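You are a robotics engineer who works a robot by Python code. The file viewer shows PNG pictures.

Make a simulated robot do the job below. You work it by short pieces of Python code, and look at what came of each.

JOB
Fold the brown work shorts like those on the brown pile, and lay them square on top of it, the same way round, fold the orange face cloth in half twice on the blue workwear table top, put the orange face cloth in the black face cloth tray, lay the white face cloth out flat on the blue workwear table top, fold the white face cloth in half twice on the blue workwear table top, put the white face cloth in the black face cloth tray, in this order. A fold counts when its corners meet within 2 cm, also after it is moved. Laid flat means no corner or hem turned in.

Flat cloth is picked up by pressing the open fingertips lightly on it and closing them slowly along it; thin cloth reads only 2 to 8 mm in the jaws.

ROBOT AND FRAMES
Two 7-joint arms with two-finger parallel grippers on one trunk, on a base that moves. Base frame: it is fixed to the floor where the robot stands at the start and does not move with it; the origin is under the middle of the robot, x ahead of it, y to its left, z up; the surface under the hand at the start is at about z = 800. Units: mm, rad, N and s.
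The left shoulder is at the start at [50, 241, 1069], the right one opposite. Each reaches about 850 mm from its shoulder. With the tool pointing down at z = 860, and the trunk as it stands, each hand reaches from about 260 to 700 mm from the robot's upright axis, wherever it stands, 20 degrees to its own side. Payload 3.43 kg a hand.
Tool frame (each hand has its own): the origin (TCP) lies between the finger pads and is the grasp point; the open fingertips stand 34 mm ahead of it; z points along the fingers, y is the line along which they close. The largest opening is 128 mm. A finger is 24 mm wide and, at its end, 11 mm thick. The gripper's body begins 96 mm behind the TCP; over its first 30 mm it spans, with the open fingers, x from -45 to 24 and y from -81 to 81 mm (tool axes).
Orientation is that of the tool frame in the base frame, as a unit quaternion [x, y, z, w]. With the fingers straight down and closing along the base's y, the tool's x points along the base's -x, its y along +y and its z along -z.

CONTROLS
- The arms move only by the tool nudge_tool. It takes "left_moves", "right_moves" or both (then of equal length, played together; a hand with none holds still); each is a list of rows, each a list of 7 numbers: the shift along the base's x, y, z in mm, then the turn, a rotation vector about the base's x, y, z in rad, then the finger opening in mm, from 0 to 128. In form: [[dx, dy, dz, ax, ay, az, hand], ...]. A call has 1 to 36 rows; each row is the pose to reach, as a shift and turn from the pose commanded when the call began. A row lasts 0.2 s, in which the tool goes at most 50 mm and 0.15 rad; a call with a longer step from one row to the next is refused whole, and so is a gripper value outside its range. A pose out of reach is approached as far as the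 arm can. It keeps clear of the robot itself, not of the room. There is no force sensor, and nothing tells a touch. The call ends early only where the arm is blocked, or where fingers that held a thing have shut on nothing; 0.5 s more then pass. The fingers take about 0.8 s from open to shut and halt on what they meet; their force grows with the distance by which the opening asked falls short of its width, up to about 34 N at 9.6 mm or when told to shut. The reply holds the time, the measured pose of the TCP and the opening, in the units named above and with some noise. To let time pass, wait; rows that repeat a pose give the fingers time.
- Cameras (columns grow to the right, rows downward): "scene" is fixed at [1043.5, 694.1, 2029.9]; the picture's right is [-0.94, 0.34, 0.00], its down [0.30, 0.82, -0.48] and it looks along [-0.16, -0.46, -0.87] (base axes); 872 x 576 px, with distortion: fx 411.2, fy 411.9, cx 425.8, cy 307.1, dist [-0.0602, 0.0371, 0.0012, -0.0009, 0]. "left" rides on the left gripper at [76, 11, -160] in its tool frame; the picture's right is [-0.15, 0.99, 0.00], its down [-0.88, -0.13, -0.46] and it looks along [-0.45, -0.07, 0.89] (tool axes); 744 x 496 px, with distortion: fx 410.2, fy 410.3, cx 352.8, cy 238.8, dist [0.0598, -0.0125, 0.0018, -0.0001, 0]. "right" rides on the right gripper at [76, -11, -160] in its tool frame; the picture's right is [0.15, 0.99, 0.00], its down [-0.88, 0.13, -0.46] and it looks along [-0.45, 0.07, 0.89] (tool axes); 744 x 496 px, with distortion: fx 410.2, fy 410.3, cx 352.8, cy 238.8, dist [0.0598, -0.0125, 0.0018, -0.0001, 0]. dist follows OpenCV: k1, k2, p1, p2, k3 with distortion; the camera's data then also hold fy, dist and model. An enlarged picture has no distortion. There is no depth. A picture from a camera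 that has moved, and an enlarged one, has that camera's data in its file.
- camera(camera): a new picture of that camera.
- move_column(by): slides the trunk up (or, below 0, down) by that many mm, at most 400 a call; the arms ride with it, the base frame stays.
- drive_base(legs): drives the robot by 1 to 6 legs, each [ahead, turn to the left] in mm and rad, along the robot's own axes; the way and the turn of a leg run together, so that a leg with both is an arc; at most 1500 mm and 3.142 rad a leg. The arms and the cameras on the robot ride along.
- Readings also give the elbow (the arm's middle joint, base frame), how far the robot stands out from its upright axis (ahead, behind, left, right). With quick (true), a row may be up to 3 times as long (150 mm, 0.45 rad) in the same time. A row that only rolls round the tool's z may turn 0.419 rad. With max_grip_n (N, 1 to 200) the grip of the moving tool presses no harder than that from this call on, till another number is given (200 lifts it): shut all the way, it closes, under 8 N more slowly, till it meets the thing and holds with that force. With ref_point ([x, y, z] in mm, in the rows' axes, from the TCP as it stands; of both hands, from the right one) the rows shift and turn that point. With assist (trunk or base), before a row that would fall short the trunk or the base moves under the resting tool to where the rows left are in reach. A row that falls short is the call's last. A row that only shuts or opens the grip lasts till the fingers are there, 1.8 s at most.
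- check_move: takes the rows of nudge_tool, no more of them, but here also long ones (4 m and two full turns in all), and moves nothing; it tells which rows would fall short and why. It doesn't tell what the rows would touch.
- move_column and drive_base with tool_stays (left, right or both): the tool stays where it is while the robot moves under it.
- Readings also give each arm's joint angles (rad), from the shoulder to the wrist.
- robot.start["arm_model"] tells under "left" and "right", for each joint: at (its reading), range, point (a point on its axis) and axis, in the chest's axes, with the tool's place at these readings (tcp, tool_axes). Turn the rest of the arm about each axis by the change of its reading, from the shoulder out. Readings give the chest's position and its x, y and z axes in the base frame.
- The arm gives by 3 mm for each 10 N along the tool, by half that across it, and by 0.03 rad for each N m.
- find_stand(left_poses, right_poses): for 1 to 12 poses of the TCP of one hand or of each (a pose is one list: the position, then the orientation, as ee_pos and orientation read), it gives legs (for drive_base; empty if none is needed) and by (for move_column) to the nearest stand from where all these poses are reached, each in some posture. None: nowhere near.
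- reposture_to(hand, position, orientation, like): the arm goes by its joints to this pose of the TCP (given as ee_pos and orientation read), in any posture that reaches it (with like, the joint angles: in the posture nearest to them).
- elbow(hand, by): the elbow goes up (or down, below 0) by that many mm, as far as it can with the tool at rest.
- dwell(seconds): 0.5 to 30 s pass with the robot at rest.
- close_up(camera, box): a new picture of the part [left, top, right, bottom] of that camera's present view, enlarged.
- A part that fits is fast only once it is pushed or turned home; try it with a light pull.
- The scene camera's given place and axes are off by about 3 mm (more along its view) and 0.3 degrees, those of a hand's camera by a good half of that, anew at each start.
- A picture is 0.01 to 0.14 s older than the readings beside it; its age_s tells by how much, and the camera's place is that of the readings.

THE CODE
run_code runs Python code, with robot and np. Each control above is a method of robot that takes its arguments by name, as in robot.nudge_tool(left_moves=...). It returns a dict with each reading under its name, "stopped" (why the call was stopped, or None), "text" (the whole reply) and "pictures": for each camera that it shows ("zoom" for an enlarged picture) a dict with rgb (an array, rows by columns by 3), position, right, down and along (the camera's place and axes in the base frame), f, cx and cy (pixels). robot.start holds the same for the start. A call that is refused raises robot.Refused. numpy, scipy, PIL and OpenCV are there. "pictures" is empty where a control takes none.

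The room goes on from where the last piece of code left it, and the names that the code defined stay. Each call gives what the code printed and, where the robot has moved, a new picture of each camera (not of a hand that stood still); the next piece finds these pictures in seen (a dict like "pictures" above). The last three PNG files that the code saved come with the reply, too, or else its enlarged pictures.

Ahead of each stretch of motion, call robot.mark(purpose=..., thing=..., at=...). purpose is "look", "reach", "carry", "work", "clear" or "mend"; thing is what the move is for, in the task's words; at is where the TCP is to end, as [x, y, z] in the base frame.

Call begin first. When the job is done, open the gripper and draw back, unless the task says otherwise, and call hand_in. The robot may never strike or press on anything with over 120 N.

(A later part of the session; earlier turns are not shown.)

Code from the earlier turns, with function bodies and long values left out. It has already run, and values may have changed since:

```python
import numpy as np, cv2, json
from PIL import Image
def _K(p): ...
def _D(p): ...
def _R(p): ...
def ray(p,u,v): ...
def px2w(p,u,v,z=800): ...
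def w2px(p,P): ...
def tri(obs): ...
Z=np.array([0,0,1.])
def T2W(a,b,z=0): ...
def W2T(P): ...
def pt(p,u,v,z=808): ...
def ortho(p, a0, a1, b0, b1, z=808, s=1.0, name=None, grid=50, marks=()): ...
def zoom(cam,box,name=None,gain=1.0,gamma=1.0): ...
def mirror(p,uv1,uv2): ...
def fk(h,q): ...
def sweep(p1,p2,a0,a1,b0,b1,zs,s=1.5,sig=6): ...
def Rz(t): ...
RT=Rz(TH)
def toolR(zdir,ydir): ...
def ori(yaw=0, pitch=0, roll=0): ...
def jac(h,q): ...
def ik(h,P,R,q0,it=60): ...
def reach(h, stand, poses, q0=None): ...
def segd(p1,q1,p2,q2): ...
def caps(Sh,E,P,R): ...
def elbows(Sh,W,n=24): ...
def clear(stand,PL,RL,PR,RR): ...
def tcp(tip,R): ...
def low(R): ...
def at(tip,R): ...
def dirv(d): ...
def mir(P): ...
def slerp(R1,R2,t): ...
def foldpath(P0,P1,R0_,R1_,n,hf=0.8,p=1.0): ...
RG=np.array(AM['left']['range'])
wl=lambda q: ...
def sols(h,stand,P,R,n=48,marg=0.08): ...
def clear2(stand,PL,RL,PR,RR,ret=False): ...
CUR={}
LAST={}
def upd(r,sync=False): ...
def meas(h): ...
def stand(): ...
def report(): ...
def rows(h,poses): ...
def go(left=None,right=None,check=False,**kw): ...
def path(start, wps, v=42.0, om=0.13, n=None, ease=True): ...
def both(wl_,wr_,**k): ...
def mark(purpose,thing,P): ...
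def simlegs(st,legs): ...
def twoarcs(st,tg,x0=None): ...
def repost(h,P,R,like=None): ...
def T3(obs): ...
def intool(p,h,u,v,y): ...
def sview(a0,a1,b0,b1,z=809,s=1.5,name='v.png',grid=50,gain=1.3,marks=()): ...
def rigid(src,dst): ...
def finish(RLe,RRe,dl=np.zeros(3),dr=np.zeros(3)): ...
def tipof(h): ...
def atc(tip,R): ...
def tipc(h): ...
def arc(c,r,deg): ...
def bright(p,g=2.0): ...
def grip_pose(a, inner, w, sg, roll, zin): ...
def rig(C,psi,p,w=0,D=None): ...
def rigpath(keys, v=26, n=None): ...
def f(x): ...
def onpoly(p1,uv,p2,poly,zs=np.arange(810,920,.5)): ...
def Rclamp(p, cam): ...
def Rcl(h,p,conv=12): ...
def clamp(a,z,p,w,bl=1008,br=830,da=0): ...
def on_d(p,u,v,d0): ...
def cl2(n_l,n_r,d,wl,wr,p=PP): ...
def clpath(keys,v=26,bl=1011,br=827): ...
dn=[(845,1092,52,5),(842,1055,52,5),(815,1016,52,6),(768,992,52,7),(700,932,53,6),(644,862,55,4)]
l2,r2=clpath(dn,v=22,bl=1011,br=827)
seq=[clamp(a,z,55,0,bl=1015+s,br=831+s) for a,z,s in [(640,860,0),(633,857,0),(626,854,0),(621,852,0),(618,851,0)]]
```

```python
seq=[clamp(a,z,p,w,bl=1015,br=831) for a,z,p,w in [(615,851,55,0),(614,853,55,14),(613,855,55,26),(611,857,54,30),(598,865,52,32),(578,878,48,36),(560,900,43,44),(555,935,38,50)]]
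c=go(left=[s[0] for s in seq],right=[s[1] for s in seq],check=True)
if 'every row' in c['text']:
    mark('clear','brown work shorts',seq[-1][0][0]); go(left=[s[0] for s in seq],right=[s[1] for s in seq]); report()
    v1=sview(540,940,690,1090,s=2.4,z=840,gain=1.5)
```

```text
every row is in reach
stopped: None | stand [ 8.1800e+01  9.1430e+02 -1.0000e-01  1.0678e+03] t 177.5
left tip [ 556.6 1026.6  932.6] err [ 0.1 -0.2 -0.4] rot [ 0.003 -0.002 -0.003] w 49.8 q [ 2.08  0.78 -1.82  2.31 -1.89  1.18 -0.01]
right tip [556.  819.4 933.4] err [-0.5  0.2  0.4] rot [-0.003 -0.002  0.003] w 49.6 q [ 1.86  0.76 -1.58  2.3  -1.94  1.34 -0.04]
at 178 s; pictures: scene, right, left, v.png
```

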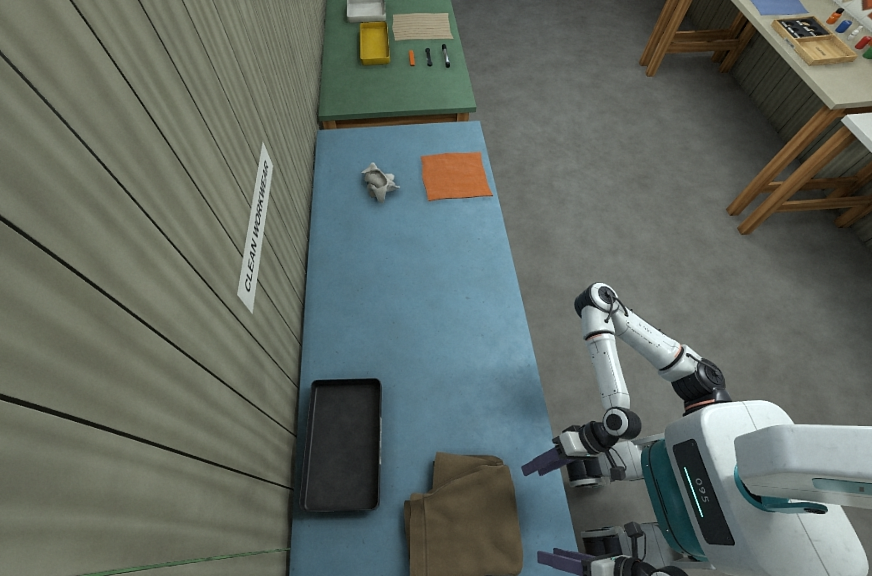

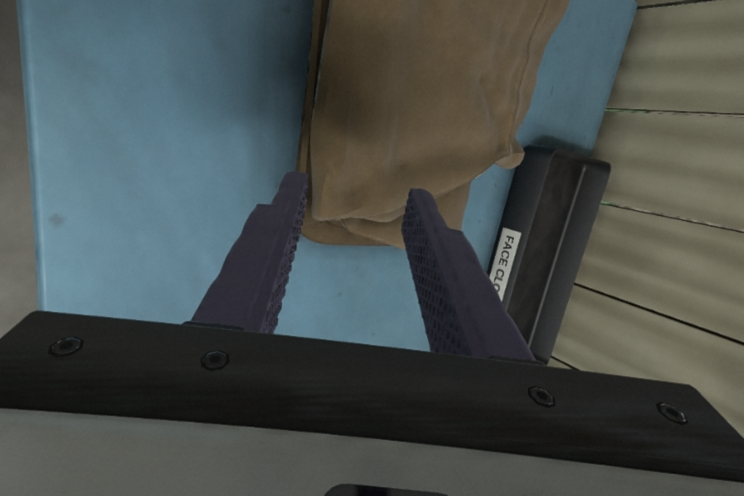

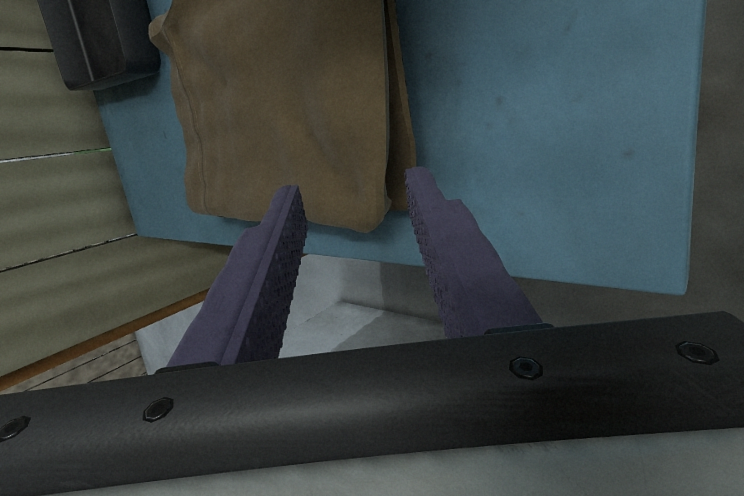

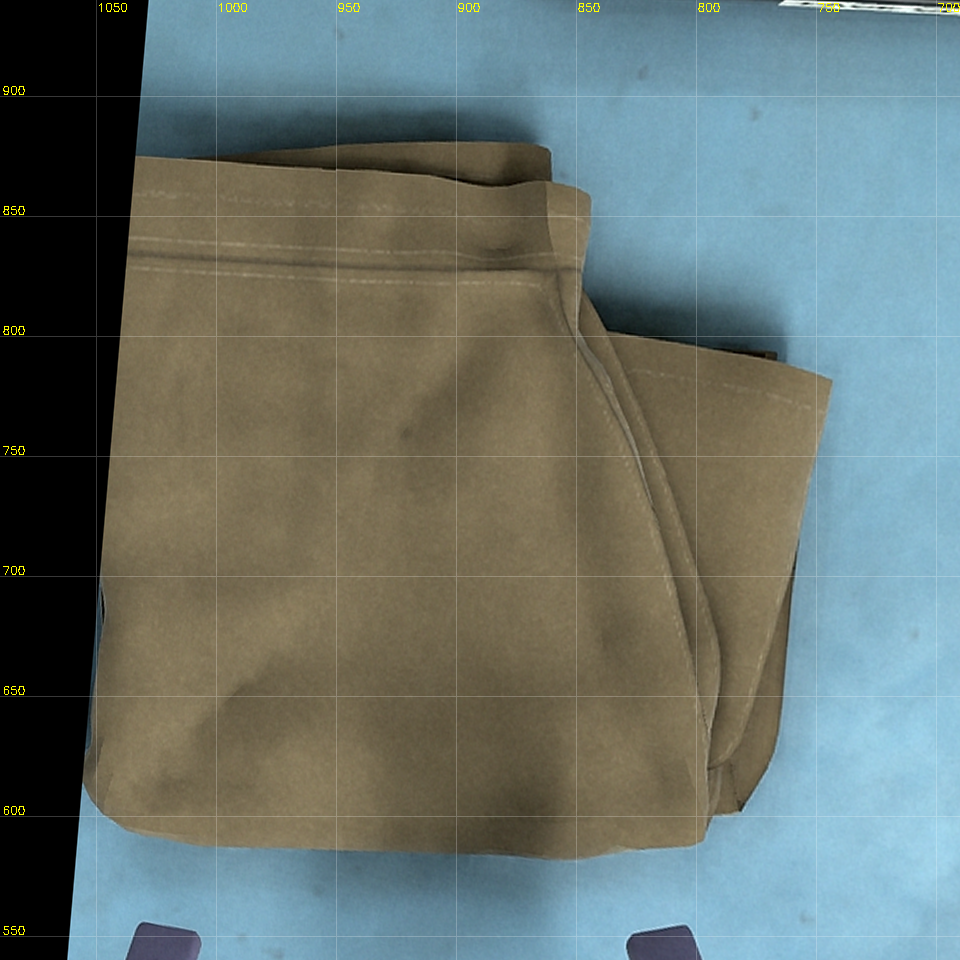

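```python
import inspect
report()
print(stand())
z=sview(540,940,700,1100,z=850,s=2.4,name='v.png')
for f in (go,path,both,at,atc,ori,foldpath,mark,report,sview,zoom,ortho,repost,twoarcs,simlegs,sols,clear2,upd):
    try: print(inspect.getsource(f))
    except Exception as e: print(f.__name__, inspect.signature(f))
```

```text
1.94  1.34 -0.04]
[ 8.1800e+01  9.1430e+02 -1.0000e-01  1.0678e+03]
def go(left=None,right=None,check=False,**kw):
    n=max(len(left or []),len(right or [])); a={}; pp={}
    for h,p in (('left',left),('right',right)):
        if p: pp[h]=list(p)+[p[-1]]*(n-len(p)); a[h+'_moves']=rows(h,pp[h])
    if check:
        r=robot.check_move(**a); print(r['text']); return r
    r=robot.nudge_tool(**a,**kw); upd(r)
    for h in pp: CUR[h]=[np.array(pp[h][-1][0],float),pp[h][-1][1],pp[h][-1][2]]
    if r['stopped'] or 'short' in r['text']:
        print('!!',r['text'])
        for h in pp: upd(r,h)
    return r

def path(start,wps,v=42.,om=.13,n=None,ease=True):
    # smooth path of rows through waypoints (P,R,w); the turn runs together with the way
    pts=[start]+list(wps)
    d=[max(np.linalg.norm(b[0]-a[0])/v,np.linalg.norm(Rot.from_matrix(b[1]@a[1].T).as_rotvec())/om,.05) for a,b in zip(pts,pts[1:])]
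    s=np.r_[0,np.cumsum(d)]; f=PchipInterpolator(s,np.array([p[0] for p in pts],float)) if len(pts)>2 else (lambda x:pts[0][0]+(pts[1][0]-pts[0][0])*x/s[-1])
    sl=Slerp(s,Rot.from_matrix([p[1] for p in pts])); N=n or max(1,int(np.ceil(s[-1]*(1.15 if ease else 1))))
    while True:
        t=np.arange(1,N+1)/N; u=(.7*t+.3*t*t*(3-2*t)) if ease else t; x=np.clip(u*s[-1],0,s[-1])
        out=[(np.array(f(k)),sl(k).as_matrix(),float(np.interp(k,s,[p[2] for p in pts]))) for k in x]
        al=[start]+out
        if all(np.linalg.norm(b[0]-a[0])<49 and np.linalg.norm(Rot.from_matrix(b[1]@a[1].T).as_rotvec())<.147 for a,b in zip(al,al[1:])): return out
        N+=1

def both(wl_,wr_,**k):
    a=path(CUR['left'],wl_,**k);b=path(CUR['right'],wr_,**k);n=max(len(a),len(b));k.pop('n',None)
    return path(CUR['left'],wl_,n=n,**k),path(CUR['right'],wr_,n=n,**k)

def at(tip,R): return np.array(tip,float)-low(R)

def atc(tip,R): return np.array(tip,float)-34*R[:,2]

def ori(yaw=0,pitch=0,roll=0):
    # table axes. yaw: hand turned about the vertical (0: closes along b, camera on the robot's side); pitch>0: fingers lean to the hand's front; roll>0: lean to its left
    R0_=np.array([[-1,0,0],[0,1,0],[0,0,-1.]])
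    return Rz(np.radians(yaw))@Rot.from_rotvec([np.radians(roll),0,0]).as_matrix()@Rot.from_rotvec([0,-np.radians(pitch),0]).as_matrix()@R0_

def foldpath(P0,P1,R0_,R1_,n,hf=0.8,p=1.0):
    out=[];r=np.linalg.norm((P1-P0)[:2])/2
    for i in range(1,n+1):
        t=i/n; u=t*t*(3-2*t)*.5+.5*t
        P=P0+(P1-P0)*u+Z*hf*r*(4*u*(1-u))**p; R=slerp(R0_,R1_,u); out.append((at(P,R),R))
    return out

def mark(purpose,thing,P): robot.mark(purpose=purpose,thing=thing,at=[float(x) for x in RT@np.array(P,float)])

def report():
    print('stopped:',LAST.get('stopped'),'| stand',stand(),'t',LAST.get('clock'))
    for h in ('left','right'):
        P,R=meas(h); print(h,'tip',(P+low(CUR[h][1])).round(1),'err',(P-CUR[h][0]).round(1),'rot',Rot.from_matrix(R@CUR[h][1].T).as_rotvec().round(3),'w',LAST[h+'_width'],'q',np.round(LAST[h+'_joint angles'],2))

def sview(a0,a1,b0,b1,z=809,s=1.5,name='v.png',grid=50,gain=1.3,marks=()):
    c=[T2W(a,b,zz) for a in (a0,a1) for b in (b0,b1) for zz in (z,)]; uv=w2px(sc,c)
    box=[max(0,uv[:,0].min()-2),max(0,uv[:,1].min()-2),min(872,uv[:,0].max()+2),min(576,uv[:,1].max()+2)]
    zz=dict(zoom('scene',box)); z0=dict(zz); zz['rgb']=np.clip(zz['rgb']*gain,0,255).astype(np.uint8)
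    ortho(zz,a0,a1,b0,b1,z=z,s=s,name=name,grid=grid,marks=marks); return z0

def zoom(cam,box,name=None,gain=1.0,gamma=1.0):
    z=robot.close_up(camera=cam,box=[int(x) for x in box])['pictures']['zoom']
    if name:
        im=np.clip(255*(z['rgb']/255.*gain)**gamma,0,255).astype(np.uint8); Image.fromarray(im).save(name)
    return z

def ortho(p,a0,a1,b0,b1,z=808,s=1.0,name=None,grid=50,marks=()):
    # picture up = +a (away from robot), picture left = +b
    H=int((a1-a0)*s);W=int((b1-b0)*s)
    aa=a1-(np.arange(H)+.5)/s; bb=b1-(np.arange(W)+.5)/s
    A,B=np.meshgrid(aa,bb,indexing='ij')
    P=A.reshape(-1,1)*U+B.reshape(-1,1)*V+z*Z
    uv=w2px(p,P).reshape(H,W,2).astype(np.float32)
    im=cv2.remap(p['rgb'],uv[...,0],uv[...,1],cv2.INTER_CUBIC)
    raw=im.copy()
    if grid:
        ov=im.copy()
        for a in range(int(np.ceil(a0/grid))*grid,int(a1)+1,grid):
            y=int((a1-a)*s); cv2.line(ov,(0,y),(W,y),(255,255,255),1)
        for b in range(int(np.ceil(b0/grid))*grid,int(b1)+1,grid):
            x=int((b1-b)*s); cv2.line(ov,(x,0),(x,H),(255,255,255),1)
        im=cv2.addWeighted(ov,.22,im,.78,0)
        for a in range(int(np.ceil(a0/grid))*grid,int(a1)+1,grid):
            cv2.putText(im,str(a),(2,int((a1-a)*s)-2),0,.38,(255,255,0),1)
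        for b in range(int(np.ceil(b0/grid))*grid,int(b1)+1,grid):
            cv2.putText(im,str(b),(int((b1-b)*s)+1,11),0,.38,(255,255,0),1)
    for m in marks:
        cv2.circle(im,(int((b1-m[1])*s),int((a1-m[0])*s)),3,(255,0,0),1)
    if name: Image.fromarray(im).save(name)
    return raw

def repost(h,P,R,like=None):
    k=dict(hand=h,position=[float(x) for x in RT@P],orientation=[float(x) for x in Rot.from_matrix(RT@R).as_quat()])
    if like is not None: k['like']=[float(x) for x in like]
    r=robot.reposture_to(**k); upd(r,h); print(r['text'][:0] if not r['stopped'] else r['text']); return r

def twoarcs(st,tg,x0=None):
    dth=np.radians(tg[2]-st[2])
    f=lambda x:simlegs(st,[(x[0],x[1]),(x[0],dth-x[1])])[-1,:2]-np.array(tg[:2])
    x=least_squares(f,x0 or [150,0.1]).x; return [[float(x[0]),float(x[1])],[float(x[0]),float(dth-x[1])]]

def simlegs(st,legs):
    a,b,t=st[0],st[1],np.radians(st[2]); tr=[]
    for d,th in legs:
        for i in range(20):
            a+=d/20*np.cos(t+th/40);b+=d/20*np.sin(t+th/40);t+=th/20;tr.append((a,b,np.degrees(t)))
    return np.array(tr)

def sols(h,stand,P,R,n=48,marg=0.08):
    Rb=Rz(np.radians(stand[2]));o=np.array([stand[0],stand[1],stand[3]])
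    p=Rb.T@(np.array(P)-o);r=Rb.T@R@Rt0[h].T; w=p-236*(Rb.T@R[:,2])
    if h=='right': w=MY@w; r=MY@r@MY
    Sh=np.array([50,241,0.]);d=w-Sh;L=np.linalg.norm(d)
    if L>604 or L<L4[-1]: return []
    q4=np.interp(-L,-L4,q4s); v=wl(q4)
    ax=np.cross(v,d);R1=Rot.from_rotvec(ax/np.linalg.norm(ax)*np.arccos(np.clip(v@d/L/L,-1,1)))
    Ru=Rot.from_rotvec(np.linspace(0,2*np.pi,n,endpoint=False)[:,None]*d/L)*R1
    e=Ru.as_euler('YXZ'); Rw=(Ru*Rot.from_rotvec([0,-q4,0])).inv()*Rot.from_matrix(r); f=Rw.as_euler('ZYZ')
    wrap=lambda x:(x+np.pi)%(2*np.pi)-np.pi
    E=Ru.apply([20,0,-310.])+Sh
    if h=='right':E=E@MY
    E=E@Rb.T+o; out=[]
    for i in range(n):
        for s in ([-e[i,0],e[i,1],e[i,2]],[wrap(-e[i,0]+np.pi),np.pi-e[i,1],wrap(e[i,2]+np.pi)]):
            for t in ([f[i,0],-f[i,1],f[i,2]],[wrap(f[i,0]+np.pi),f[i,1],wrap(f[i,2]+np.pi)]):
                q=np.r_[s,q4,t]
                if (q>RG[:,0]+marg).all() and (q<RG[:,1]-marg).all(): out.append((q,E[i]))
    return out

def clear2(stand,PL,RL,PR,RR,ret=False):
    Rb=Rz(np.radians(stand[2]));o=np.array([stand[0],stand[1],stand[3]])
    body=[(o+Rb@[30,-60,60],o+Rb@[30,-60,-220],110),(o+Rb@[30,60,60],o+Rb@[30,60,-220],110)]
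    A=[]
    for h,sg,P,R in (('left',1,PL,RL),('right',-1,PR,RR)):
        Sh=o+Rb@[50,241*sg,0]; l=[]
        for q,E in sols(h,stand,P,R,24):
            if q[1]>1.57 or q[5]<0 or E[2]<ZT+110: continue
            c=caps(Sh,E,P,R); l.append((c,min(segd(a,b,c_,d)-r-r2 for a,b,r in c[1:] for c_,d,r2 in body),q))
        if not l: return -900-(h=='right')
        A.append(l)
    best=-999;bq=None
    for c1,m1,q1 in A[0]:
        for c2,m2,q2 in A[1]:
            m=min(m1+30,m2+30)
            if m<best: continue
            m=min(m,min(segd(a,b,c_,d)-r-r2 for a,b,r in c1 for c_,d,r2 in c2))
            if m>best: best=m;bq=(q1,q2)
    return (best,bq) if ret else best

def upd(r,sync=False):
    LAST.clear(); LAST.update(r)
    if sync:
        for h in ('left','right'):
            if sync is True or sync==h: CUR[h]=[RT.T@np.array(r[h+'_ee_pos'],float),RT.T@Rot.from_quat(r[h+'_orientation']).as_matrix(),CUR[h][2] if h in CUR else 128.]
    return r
at 178 s; pictures: v.png
```

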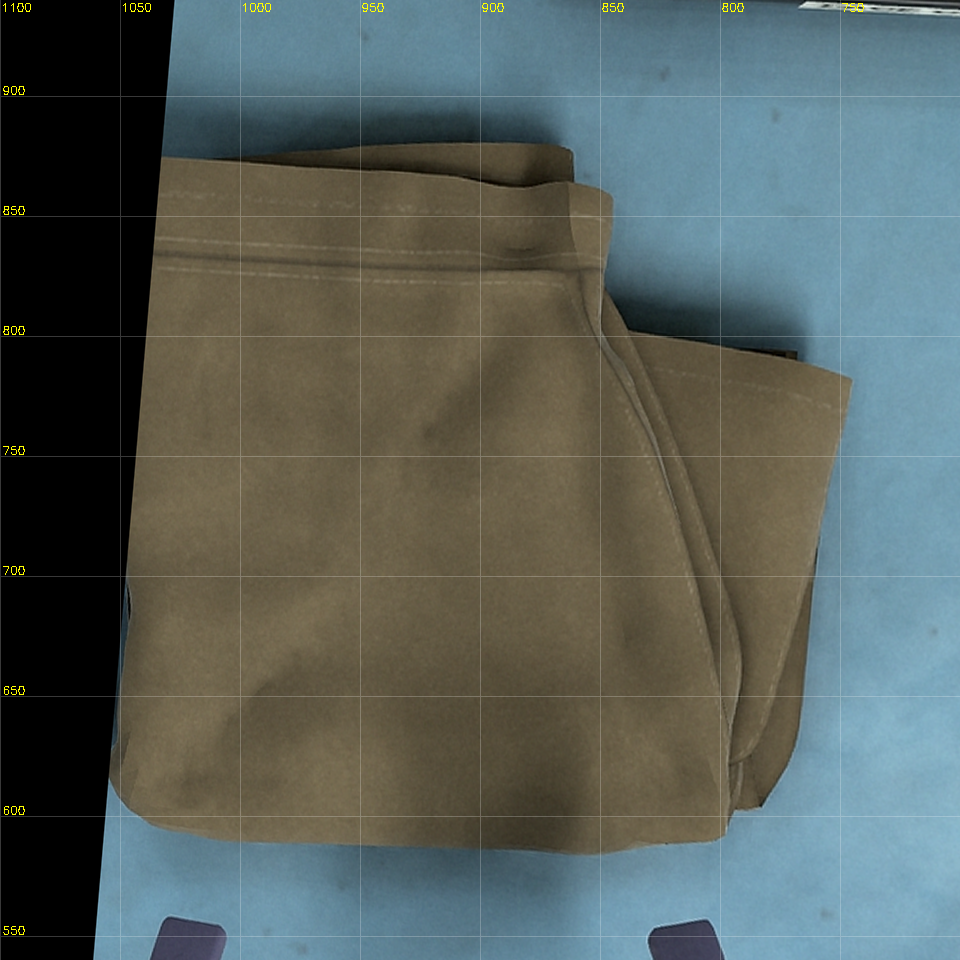

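```python
print(LAST.get('text')[:600])
z=sview(690,900,720,900,z=845,s=5,name='v.png',grid=25,gain=1.6)
pl=robot.camera(camera='left')['pictures']['left']; pr=robot.camera(camera='right')['pictures']['right']
Image.fromarray(np.vstack([pl['rgb'],pr['rgb']])).save('h.png')
Image.fromarray(robot.camera(camera='scene')['pictures']['scene']['rgb']).save('s.png')
```

```text
clock: 177.5
left_ee_pos: [780.9, 848.7, 960.8]
left_orientation: [-0.544, 0.768, -0.317, 0.12]
left_width: 49.8
left_joint angles: [2.084, 0.785, -1.815, 2.309, -1.89, 1.18, -0.01]
left_elbow: [680.0, 1230.0, 1178.0]
right_ee_pos: [729.1, 657.8, 961.6]
right_orientation: [0.724, 0.601, 0.275, 0.198]
right_width: 49.6
right_joint angles: [1.864, 0.763, -1.58, 2.295, -1.939, 1.344, -0.038]
right_elbow: [472.0, 367.0, 1136.0]
left joints allow a turn about the tool's z of: [3.142, -3.142]
right joints allow a turn about the tool's z of: [3.142, -3.142]
trunk travel left (down, up): [-239.0, 162.
at 178 s; pictures: v.png, h.png, s.png
```

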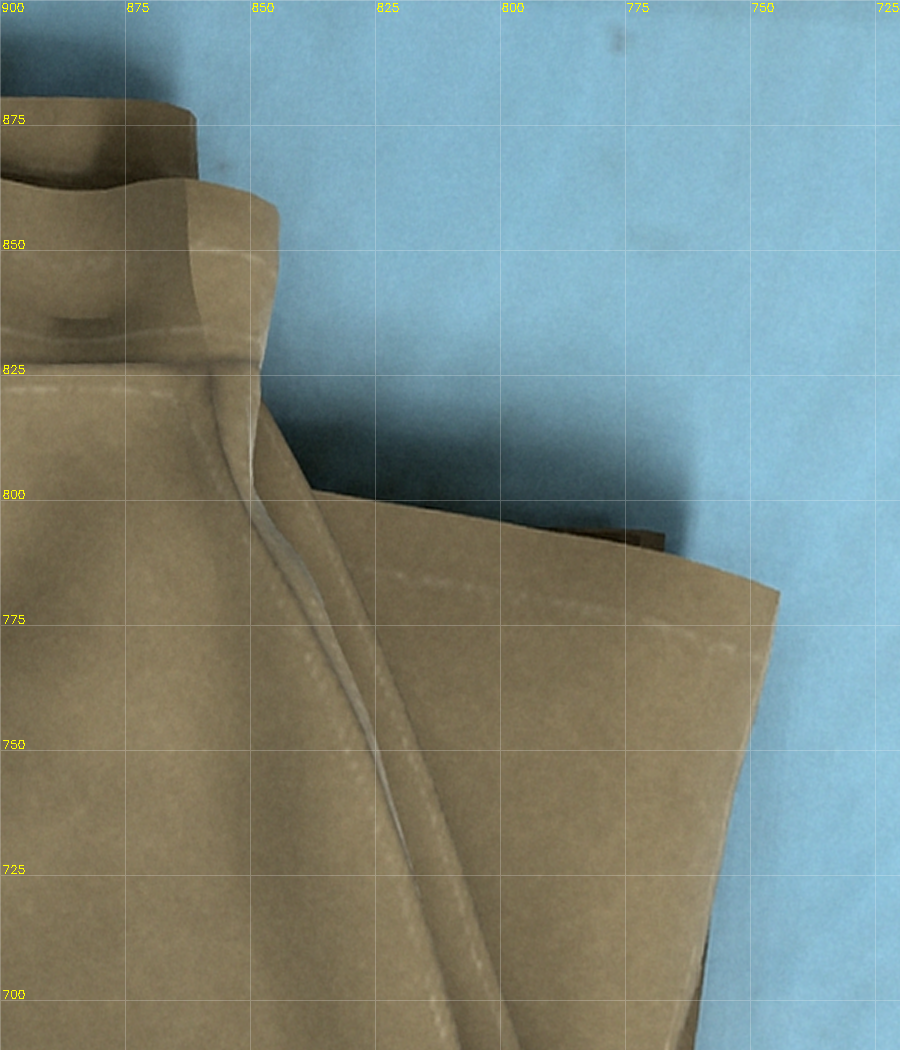

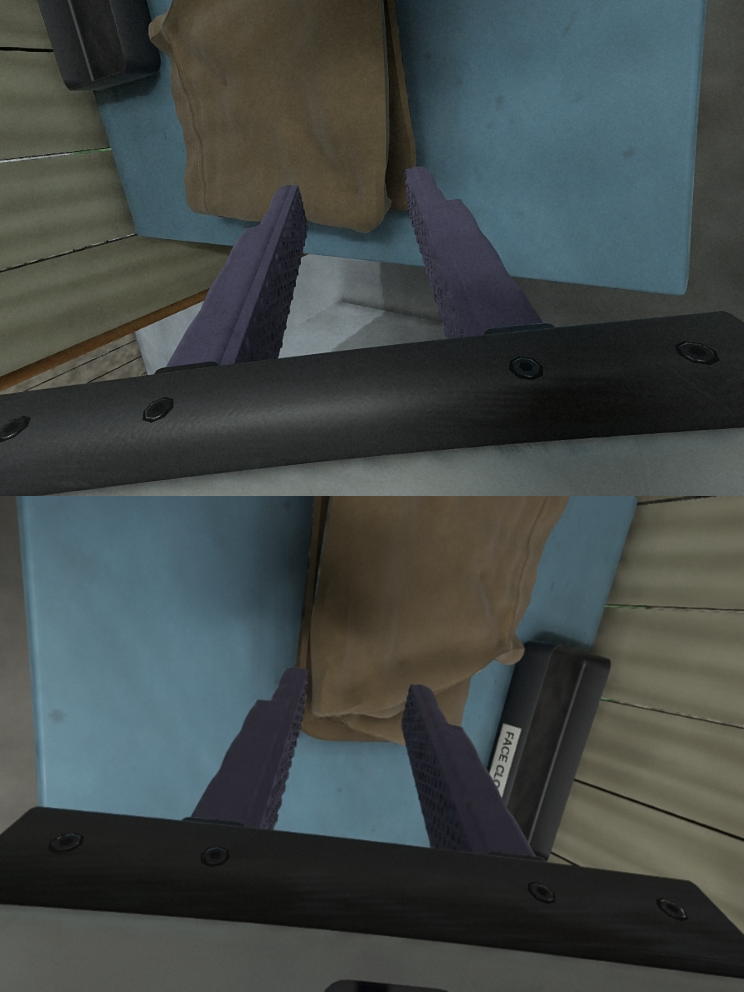

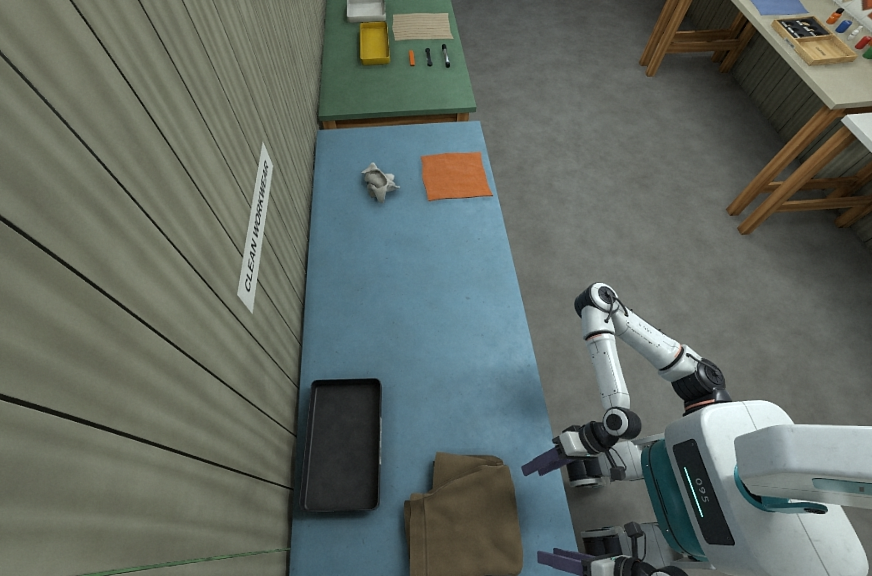

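```python
Rr=ori(245,-62)
Pm=atc([625,700,915],slerp(CUR['right'][1],Rr,.55)); Pe=atc([705,645,848],Rr)
pr_=path(CUR['right'],[(Pm,slerp(CUR['right'][1],Rr,.55),50),(Pe,Rr,50)])
print(len(pr_)); print(CUR['right'][1].round(2)); print(Rr.round(2))
r=go(right=pr_,check=True)
```

```text
10
[[-0.13  0.79  0.6 ]
 [ 0.98 -0.    0.21]
 [ 0.16  0.62 -0.77]]
[[ 0.2   0.91  0.37]
 [ 0.43 -0.42  0.8 ]
 [ 0.88  0.   -0.47]]
every row is in reach
at 178 s; pictures: scene
```

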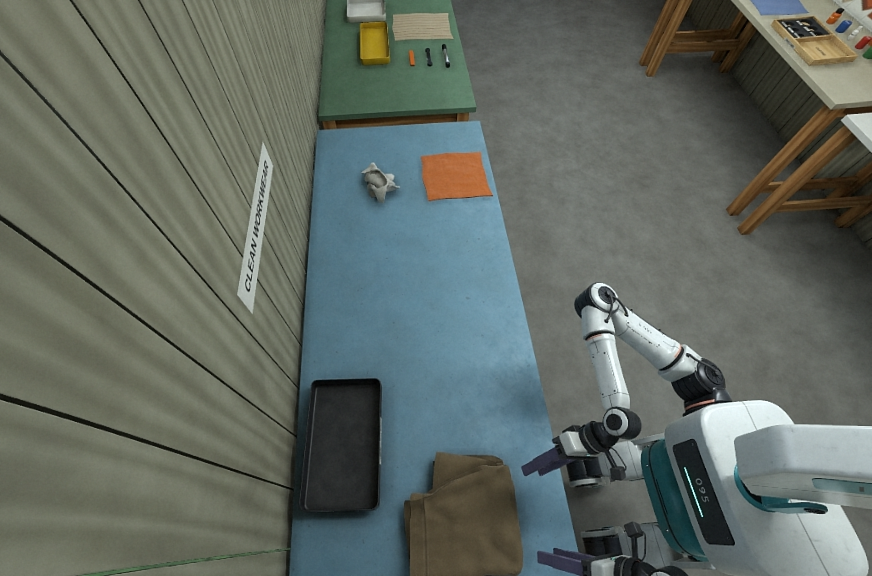

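```python
st=stand()
def campos(P,R,h='right'): return P+R@np.array([76,-11 if h=='right' else 11,-160.])
print(RG)
for name,tip,R in [('under75',[760,640,840],ori(75,55)),('under90',[790,640,840],ori(90,55)),('under60',[740,650,840],ori(60,55)),('under100',[820,660,840],ori(100,52)),
                   ('side70',[730,660,875],ori(70,72)@Rz(np.pi/2)),('side70b',[730,660,875],ori(70,72)@Rz(-np.pi/2))]:
    P=atc(tip,R); s=sols('right',st,P,R); s=[x for x in s if x[0][1]<1.57 and x[0][5]>0]
    print(name,'cam',campos(P,R).round(),'x',R[:,0].round(2),len(s))
    for q,E in s[::max(1,len(s)//3)]: print('   ',q.round(2),E.round())
```

```text
[[-1.15192  2.96706]
 [-0.40143  2.56563]
 [-2.56563  2.56563]
 [ 0.03491  2.51327]
 [-2.86234  2.86234]
 [-2.00713  2.00713]
 [-3.00197  3.00197]]
under75 cam [718. 442. 889.] x [-0.15 -0.55 -0.82] 0
under90 cam [801. 437. 889.] x [-0.   -0.57 -0.82] 0
under60 cam [648. 469. 889.] x [-0.29 -0.5  -0.82] 32
    [ 0.86  0.44  0.04  1.05 -1.95  1.59  2.03] [356. 539. 900.]
    [ 1.37  0.92 -1.47  1.05 -0.75  0.98  1.89] [ 331.  439. 1030.]
    [ 1.65 -0.07  1.99  1.05  2.15  1.7   1.08] [ 442.  676. 1083.]
    [ 0.88  0.32  0.26  1.05 -2.18  1.71  1.97] [369. 572. 896.]
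under100 cam [866. 465. 900.] x [ 0.11 -0.61 -0.79] 0
side70 cam [594. 509. 924.] x [-0.94  0.34 -0.  ] 8
    [ 1.55  0.79 -2.06  0.76  0.15  1.23  2.87] [ 361.  464. 1054.]
    [ 1.66  0.74 -2.38  0.76  0.42  1.26  2.77] [ 371.  475. 1074.]
    [1.63 0.18 2.29 0.76 2.05 1.81 2.58] [ 434.  603. 1073.]
    [1.55 0.12 2.06 0.76 2.31 1.89 2.64] [ 436.  617. 1052.]
side70b cam [739. 464. 945.] x [ 0.94 -0.34 -0.  ] 28
    [ 0.94  0.51 -0.05  0.76 -1.55  1.61  0.17] [362. 523. 924.]
    [ 1.28  0.82 -1.38  0.76 -0.4   1.26 -0.07] [ 348.  459. 1007.]
    [ 1.59  0.15  2.17  0.76  2.18  1.85 -0.53] [ 436.  610. 1063.]
    [ 0.94  0.46  0.07  0.76 -1.67  1.66  0.17] [367. 534. 921.]
at 178 s; pictures: none, as the robot has not moved
```

```python
Rr=ori(52,56)
Rm=slerp(CUR['right'][1],Rr,.5)
pr_=path(CUR['right'],[(atc([590,730,915],Rm),Rm,30),(atc([690,690,842],Rr),Rr,14)])
print(len(pr_),campos(*pr_[-1][:2]))
r=robot.check_move(right_moves=rows('right',pr_)); print(r['text'])
if 'every row' in r['text']:
    mark('look','brown work shorts',pr_[-1][0]); r=go(right=pr_); report()
    pA=robot.camera(camera='right')['pictures']['right']
    for P in ([782,744,838],[600,790,835],[864,862,860]): print(w2px(pA,[T2W(*P)]))
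```

```text
20 [573.48447013 522.99996082 887.47656776]
right hand would fall short: row 17, 18, 19, 20 (row 17: joint 7 at its end (1 is at the shoulder); short by 17.0 mm and 0.14 rad; another posture of the arm reaches the last pose; with assist the robot looks for a place from which the rows are in reach)
at 178 s; pictures: scene
```

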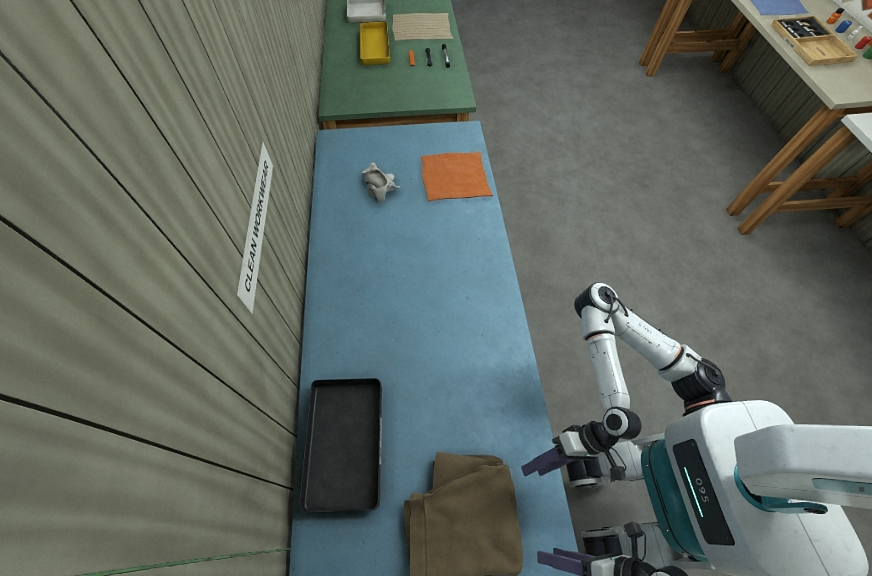

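```python
report()
st=stand()
def near(h,st,P,R,q0):
    s=sols(h,st,P,R,72,marg=0.0)
    if not s: return None
    return min(s,key=lambda x:np.linalg.norm((x[0]-q0)*[1,1,1,1,.5,.5,.3]))
q=np.array(LAST['right_joint angles'])
print(near('right',st,*CUR['right'][:2],q)[0].round(2))
for P,R,w in pr_[::2]+[pr_[-1]]:
    s=near('right',st,P,R,q)
    if s is None: print(None); continue
    q=s[0]; print(q.round(2),s[1].round(),R[:,2].round(2),R[:,0].round(2))
```

```text
stopped: None | stand [ 8.1800e+01  9.1430e+02 -1.0000e-01  1.0678e+03] t 177.5
left tip [ 556.6 1026.6  932.6] err [ 0.1 -0.2 -0.4] rot [ 0.003 -0.002 -0.003] w 49.8 q [ 2.08  0.78 -1.82  2.31 -1.89  1.18 -0.01]
right tip [556.  819.4 933.4] err [-0.5  0.2  0.4] rot [-0.003 -0.002  0.003] w 49.6 q [ 1.86  0.76 -1.58  2.3  -1.94  1.34 -0.04]
[ 1.89  0.75 -1.61  2.28 -1.93  1.32 -0.03]
[ 1.91  0.8  -1.64  2.31 -1.96  1.28 -0.11] [ 349.  465. 1143.] [ 0.62  0.22 -0.76] [-0.2   0.97  0.12]
[ 1.95  0.91 -1.72  2.37 -2.02  1.19 -0.32] [ 323.  440. 1141.] [ 0.65  0.24 -0.72] [-0.34  0.94  0.01]
[ 1.86  1.05 -1.68  2.41 -2.1   1.12 -0.62] [ 295.  413. 1114.] [ 0.68  0.28 -0.68] [-0.49  0.86 -0.13]
[ 1.92  1.18 -1.82  2.4  -2.14  0.94 -0.93] [ 260.  394. 1110.] [ 0.69  0.33 -0.64] [-0.61  0.74 -0.28]
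[ 2.02  1.27 -2.    2.36 -2.14  0.75 -1.29] [ 232.  382. 1107.] [ 0.7   0.39 -0.6 ] [-0.7   0.57 -0.44]
[ 2.11  1.32 -2.17  2.29 -2.06  0.56 -1.7 ] [ 216.  377. 1106.] [ 0.68  0.45 -0.57] [-0.73  0.36 -0.58]
[ 2.1   1.32 -2.23  2.16 -1.82  0.41 -2.23] [ 216.  376. 1103.] [ 0.66  0.51 -0.55] [-0.7   0.15 -0.7 ]
[ 1.99  1.29 -2.18  2.01 -1.4   0.34 -2.93] [ 229.  380. 1099.] [ 0.62  0.57 -0.54] [-0.63 -0.06 -0.78]
[ 2.13  1.13 -2.46  1.84 -0.56  0.27  2.37] [ 260.  398. 1131.] [ 0.57  0.61 -0.54] [-0.52 -0.24 -0.82]
[ 1.98  1.07 -2.35  1.67 -0.35  0.38  1.96] [ 285.  408. 1120.] [ 0.53  0.64 -0.55] [-0.4  -0.38 -0.83]
[ 1.92  1.04 -2.31  1.59 -0.31  0.44  1.83] [ 296.  414. 1114.] [ 0.51  0.65 -0.56] [-0.34 -0.44 -0.83]
at 178 s; pictures: none, as the robot has not moved
```

```python
def sidepose(yaw,pitch,roll): return ori(yaw+180,-pitch)@Rz(np.radians(roll))
for rl in (125,-125):
    R=sidepose(68,70,rl); print(rl,R[:,0].round(2),campos(atc([735,700,868],R),R).round())
R2=sidepose(68,70,125) if sidepose(68,70,125)[0,0]>0 else sidepose(68,70,-125)
sg=1 if sidepose(68,70,125)[0,0]>0 else -1
R1=sidepose(50,58,sg*10)
pr_=path(CUR['right'],[(atc([640,715,925],R1),R1,30),(atc([735,700,868],R2),R2,14)],om=.14)
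print(len(pr_))
q=np.array(LAST['right_joint angles'])
for P,R,w in pr_[1::2]+[pr_[-1]]:
    s=near('right',st,P,R,q)
    if s is None: print(None); continue
    q=s[0]; body=min((P+R@[x,y,zz])[2] for x in (-45,24) for y in (-81,81) for zz in (-96,-126))
    print(q.round(2),s[1].round(),(P+34*R[:,2]).round(),'body z',round(body),'cam',campos(P,R).round())
print(robot.check_move(right_moves=rows('right',pr_))['text'])
```

```text
125 [ 0.69 -0.49 -0.54] [726. 494. 902.]
-125 [-0.83  0.12 -0.54] [608. 535. 885.]
26
[ 1.84  0.9  -1.59  2.26 -1.89  1.2  -0.05] [ 331.  442. 1123.] [568. 807. 933.] body z 974 cam [ 445.  826. 1101.]
[ 1.77  1.05 -1.55  2.21 -1.8   1.06 -0.1 ] [ 299.  414. 1102.] [583. 780. 932.] body z 971 cam [ 473.  778. 1109.]
[ 1.65  1.17 -1.47  2.12 -1.67  0.94 -0.15] [ 270.  396. 1081.] [600. 753. 930.] body z 968 cam [ 502.  725. 1112.]
[ 1.68  1.25 -1.59  2.02 -1.46  0.76 -0.22] [ 248.  385. 1080.] [617. 731. 928.] body z 967 cam [ 530.  673. 1108.]
[ 1.67  1.28 -1.66  1.93 -1.23  0.62 -0.28] [ 238.  382. 1077.] [635. 717. 926.] body z 954 cam [ 556.  629. 1097.]
[ 1.66  1.24 -1.69  1.81 -1.03  0.63 -0.24] [ 250.  386. 1076.] [651. 711. 920.] body z 929 cam [ 591.  602. 1088.]
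[ 1.65  1.18 -1.7   1.67 -0.86  0.69 -0.15] [ 267.  394. 1076.] [666. 707. 913.] body z 911 cam [ 629.  578. 1073.]
[ 1.62  1.12 -1.71  1.53 -0.71  0.76 -0.05] [ 285.  403. 1073.] [680. 704. 906.] body z 895 cam [ 662.  555. 1050.]
[ 1.59  1.05 -1.71  1.39 -0.57  0.83  0.06] [ 301.  413. 1068.] [693. 702. 898.] body z 884 cam [ 688.  534. 1022.]
[ 1.55  0.99 -1.71  1.26 -0.45  0.9   0.17] [ 317.  424. 1061.] [706. 701. 890.] body z 877 cam [707. 518. 990.]
[ 1.51  0.94 -1.71  1.14 -0.35  0.95  0.29] [ 330.  435. 1052.] [717. 700. 882.] body z 860 cam [719. 506. 958.]
[ 1.46  0.89 -1.71  1.04 -0.27  1.    0.41] [ 340.  445. 1043.] [727. 700. 875.] body z 847 cam [724. 498. 928.]
[ 1.43  0.85 -1.71  0.96 -0.2   1.03  0.52] [ 349.  454. 1034.] [735. 700. 868.] body z 837 cam [726. 494. 902.]
[ 1.43  0.85 -1.71  0.96 -0.2   1.03  0.52] [ 349.  454. 1034.] [735. 700. 868.] body z 837 cam [726. 494. 902.]
every row is in reach
at 178 s; pictures: scene
```

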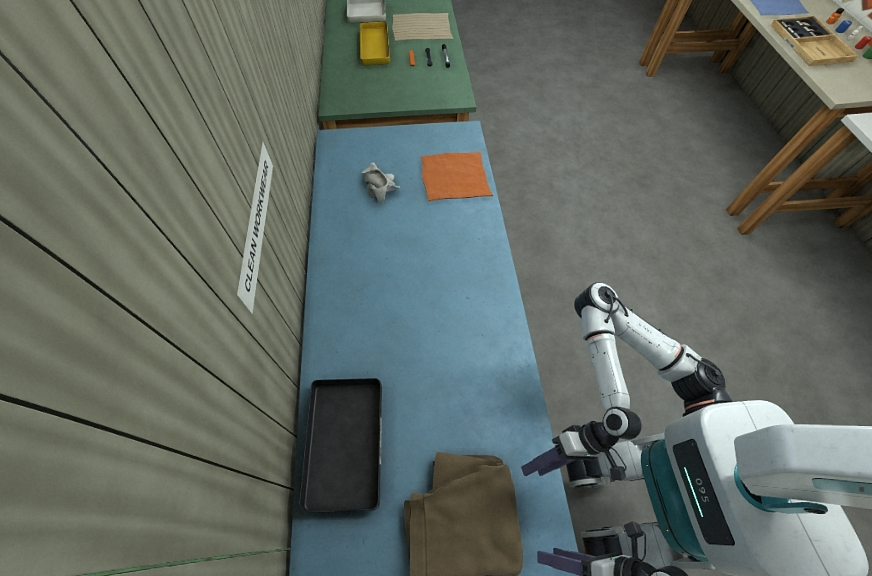

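```python
mark('look','brown work shorts',pr_[-1][0]); r=go(right=pr_); report()
pA=robot.camera(camera='right')['pictures']['right']
uv=w2px(pA,[T2W(*P) for P in ([782,744,838],[600,790,835],[864,862,860],[778,751,810])]); print(uv.round())
def upright(p,tgt,name,fov=24,W=1100,H=600,gain=1.5,cam=None):
    # level view from the camera p towards the table point tgt
    o=np.array(p['position']); d=T2W(*tgt)-o; d/=np.linalg.norm(d); r=np.cross(d,Z); r/=np.linalg.norm(r); dn=np.cross(d,r)
    f=W/2/np.tan(np.radians(fov/2)); u,v=np.meshgrid(np.arange(W)-W/2,np.arange(H)-H/2)
    D=d+(u.reshape(-1,1)*r+v.reshape(-1,1)*dn)/f
    src=p
    if cam:
        c=w2px(p,o+300*D[[0,W-1,-W,-1]]); Hh,Ww=p['rgb'].shape[:2]
        src=zoom(cam,[max(0,c[:,0].min()),max(0,c[:,1].min()),min(Ww,c[:,0].max()),min(Hh,c[:,1].max())])
    uv=w2px(src,o+300*D).reshape(H,W,2).astype(np.float32)
    im=cv2.remap(src['rgb'],uv[...,0],uv[...,1],cv2.INTER_CUBIC); im=np.clip(im*gain,0,255).astype(np.uint8)
    if name: Image.fromarray(im).save(name)
    return dict(rgb=im,position=o,right=r,down=dn,along=d,f=f,cx=W/2,cy=H/2)
uA=upright(pA,[750,770,832],'u.png',fov=42,cam='right',gain=1.8)
uA2=upright(pA,[778,760,832],'u2.png',fov=18,cam='right',gain=2.0)
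```

```text
stopped: None | stand [ 8.1900e+01  9.1440e+02 -1.0000e-01  1.0685e+03] t 183.1
left tip [ 556.1 1026.7  932.5] err [-0.5 -0.  -0.5] rot [ 0.004 -0.003  0.001] w 49.8 q [ 2.08  0.79 -1.82  2.31 -1.89  1.18 -0.01]
right tip [742.8 695.  861.6] err [-0.5  0.9  0.1] rot [ 0.003 -0.001  0.   ] w 14.7 q [ 1.32  0.86 -1.5   0.97 -0.36  1.05  0.59]
[[344. 116.]
 [473. 346.]
 [261.  91.]
 [384. 103.]]
at 183 s; pictures: scene, right, u.png, u2.png
```

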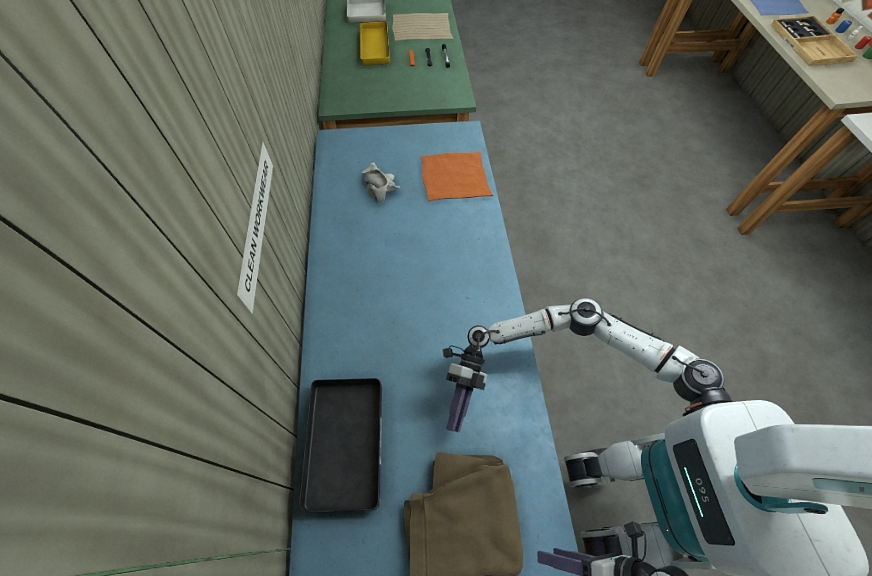

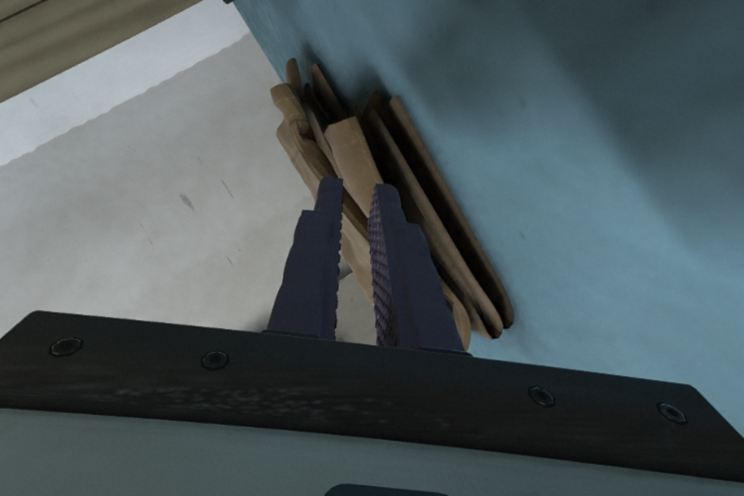

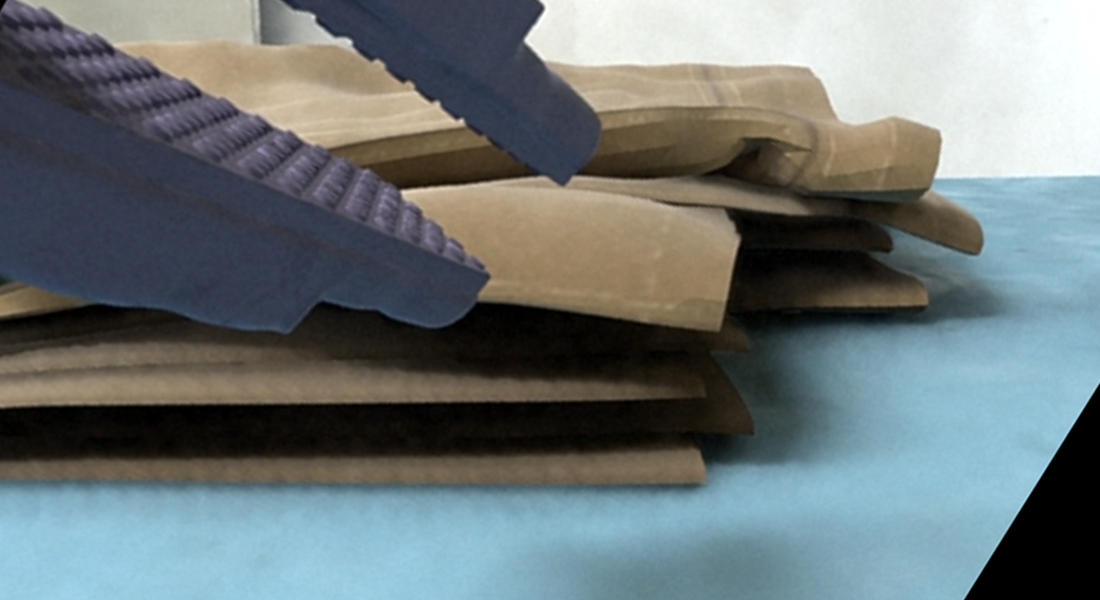

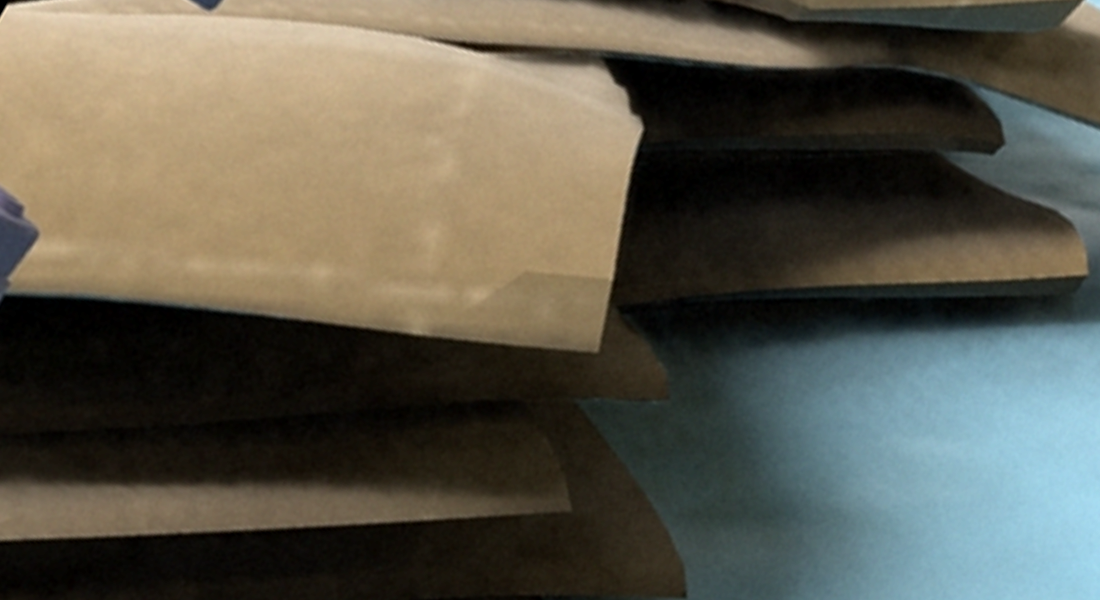

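```python
ims=[upright(pA,[735,775,828],None,fov=36,W=1300,H=420,cam='right',gain=1.0) for _ in range(4)]
m=np.mean([i['rgb'].astype(float) for i in ims],0)
im=np.clip(255*(cv2.GaussianBlur(m,(0,0),1.2)/70.)**.6,0,255).astype(np.uint8)
ims2=[upright(pA,[650,785,828],None,fov=30,W=1300,H=520,cam='right',gain=1.0) for _ in range(2)]
m2=np.mean([i['rgb'].astype(float) for i in ims2],0)
im2=np.clip(255*(cv2.GaussianBlur(m2,(0,0),1.2)/110.)**.6,0,255).astype(np.uint8)
Image.fromarray(np.vstack([im,im2])).save('u.png'); uB=ims[0]
print(W2T(uB['position']))
for nm,(u,v),b in [('my upper corner',(598,352),744),('pile top upper',(667,398),770),('pile top lower',(570,510),751),('pile bot upper',(685,597),770)]:
    o=W2T(uA2['position']); d=RT.T@(uA2['along']+((u-550)*uA2['right']+(v-300)*uA2['down'])/uA2['f']); print(nm,(o+d*(b-o[1])/d[1]).round(1))
```

```text
[725.09462631 495.76094329 901.        ]
my upper corner [778.5 744.  831.9]
pile top upper [790.1 770.  820.4]
pile top lower [777.8 751.  817.2]
pile bot upper [791.8 770.  802.5]
at 183 s; pictures: u.png
```

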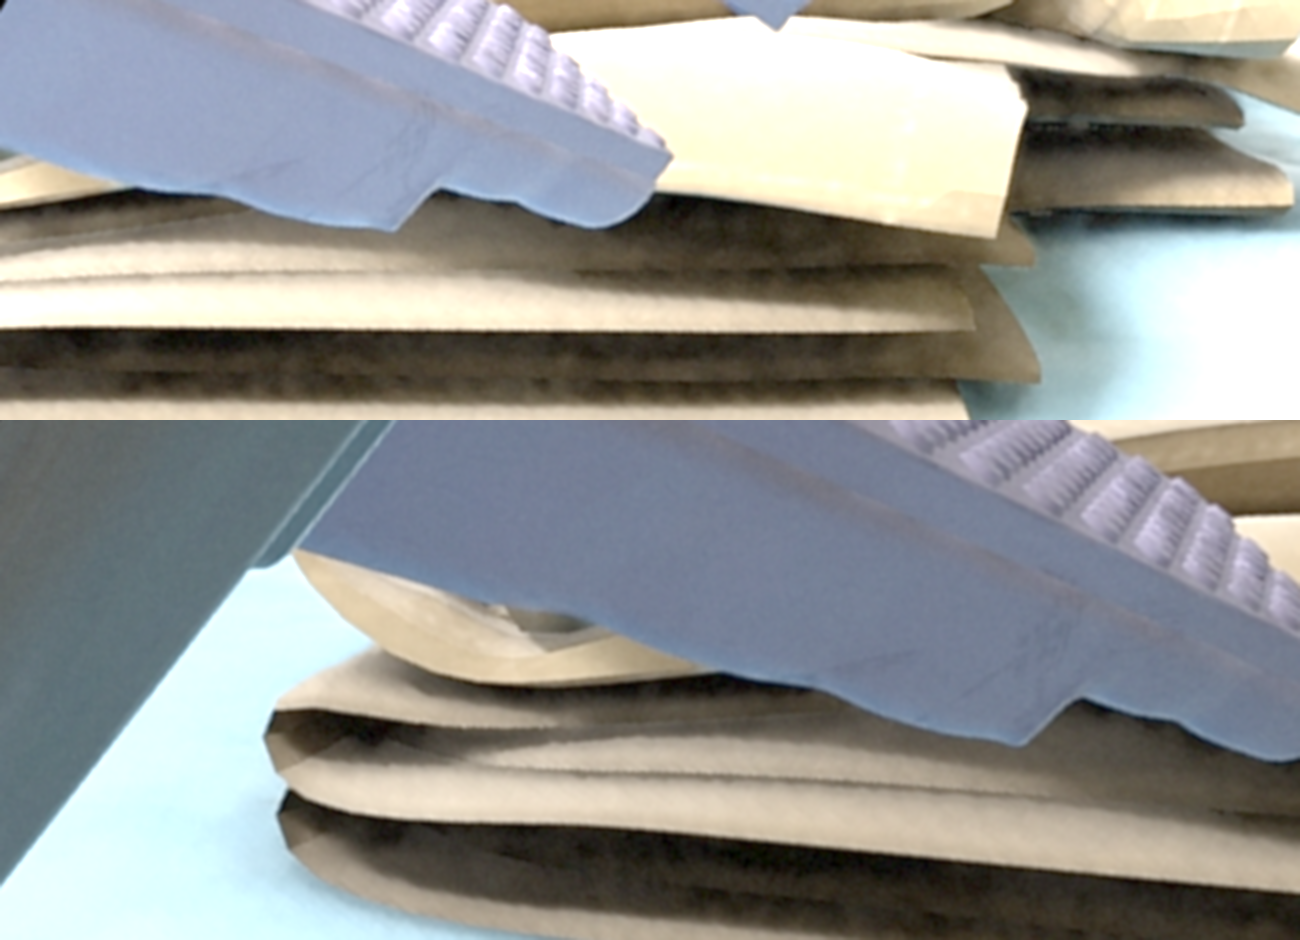

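```python
R3=sidepose(66,77,sg*152); P3=atc([740,706,862],R3)
pr_=path(CUR['right'],[(P3,R3,14)])
print(len(pr_),campos(P3,R3).round(),min((P3+R3@[x,y,zz])[2] for x in (-45,24) for y in (-81,81) for zz in (-96,-126)))
t=robot.check_move(right_moves=rows('right',pr_))['text']; print(t)
if 'every row' in t:
    mark('look','brown work shorts',P3); r=go(right=pr_); report()
    pB=robot.camera(camera='right')['pictures']['right']
    ims=[upright(pB,[740,775,832],None,fov=40,W=1300,H=420,cam='right',gain=1.0) for _ in range(4)]
    m=np.mean([i['rgb'].astype(float) for i in ims],0); uC=ims[0]
    im=np.clip(255*(cv2.GaussianBlur(m,(0,0),1.0)/70.)**.6,0,255).astype(np.uint8)
    Image.fromarray(np.vstack([np.clip(m*1.8,0,255).astype(np.uint8),im])).save('u.png')
```

```text
5 [699. 502. 845.] 833.5434501857928
every row is in reach
stopped: None | stand [ 8.1900e+01  9.1440e+02 -1.0000e-01  1.0685e+03] t 184.4
left tip [ 556.1 1026.7  932.5] err [-0.5 -0.  -0.5] rot [ 0.004 -0.003  0.001] w 49.8 q [ 2.08  0.79 -1.82  2.31 -1.89  1.18 -0.01]
right tip [743.5 701.7 851.6] err [-0.6  0.2 -0. ] rot [0.    0.001 0.001] w 14.7 q [ 1.25  0.85 -1.49  0.95 -0.19  1.02  0.92]
at 184 s; pictures: scene, right, u.png
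```

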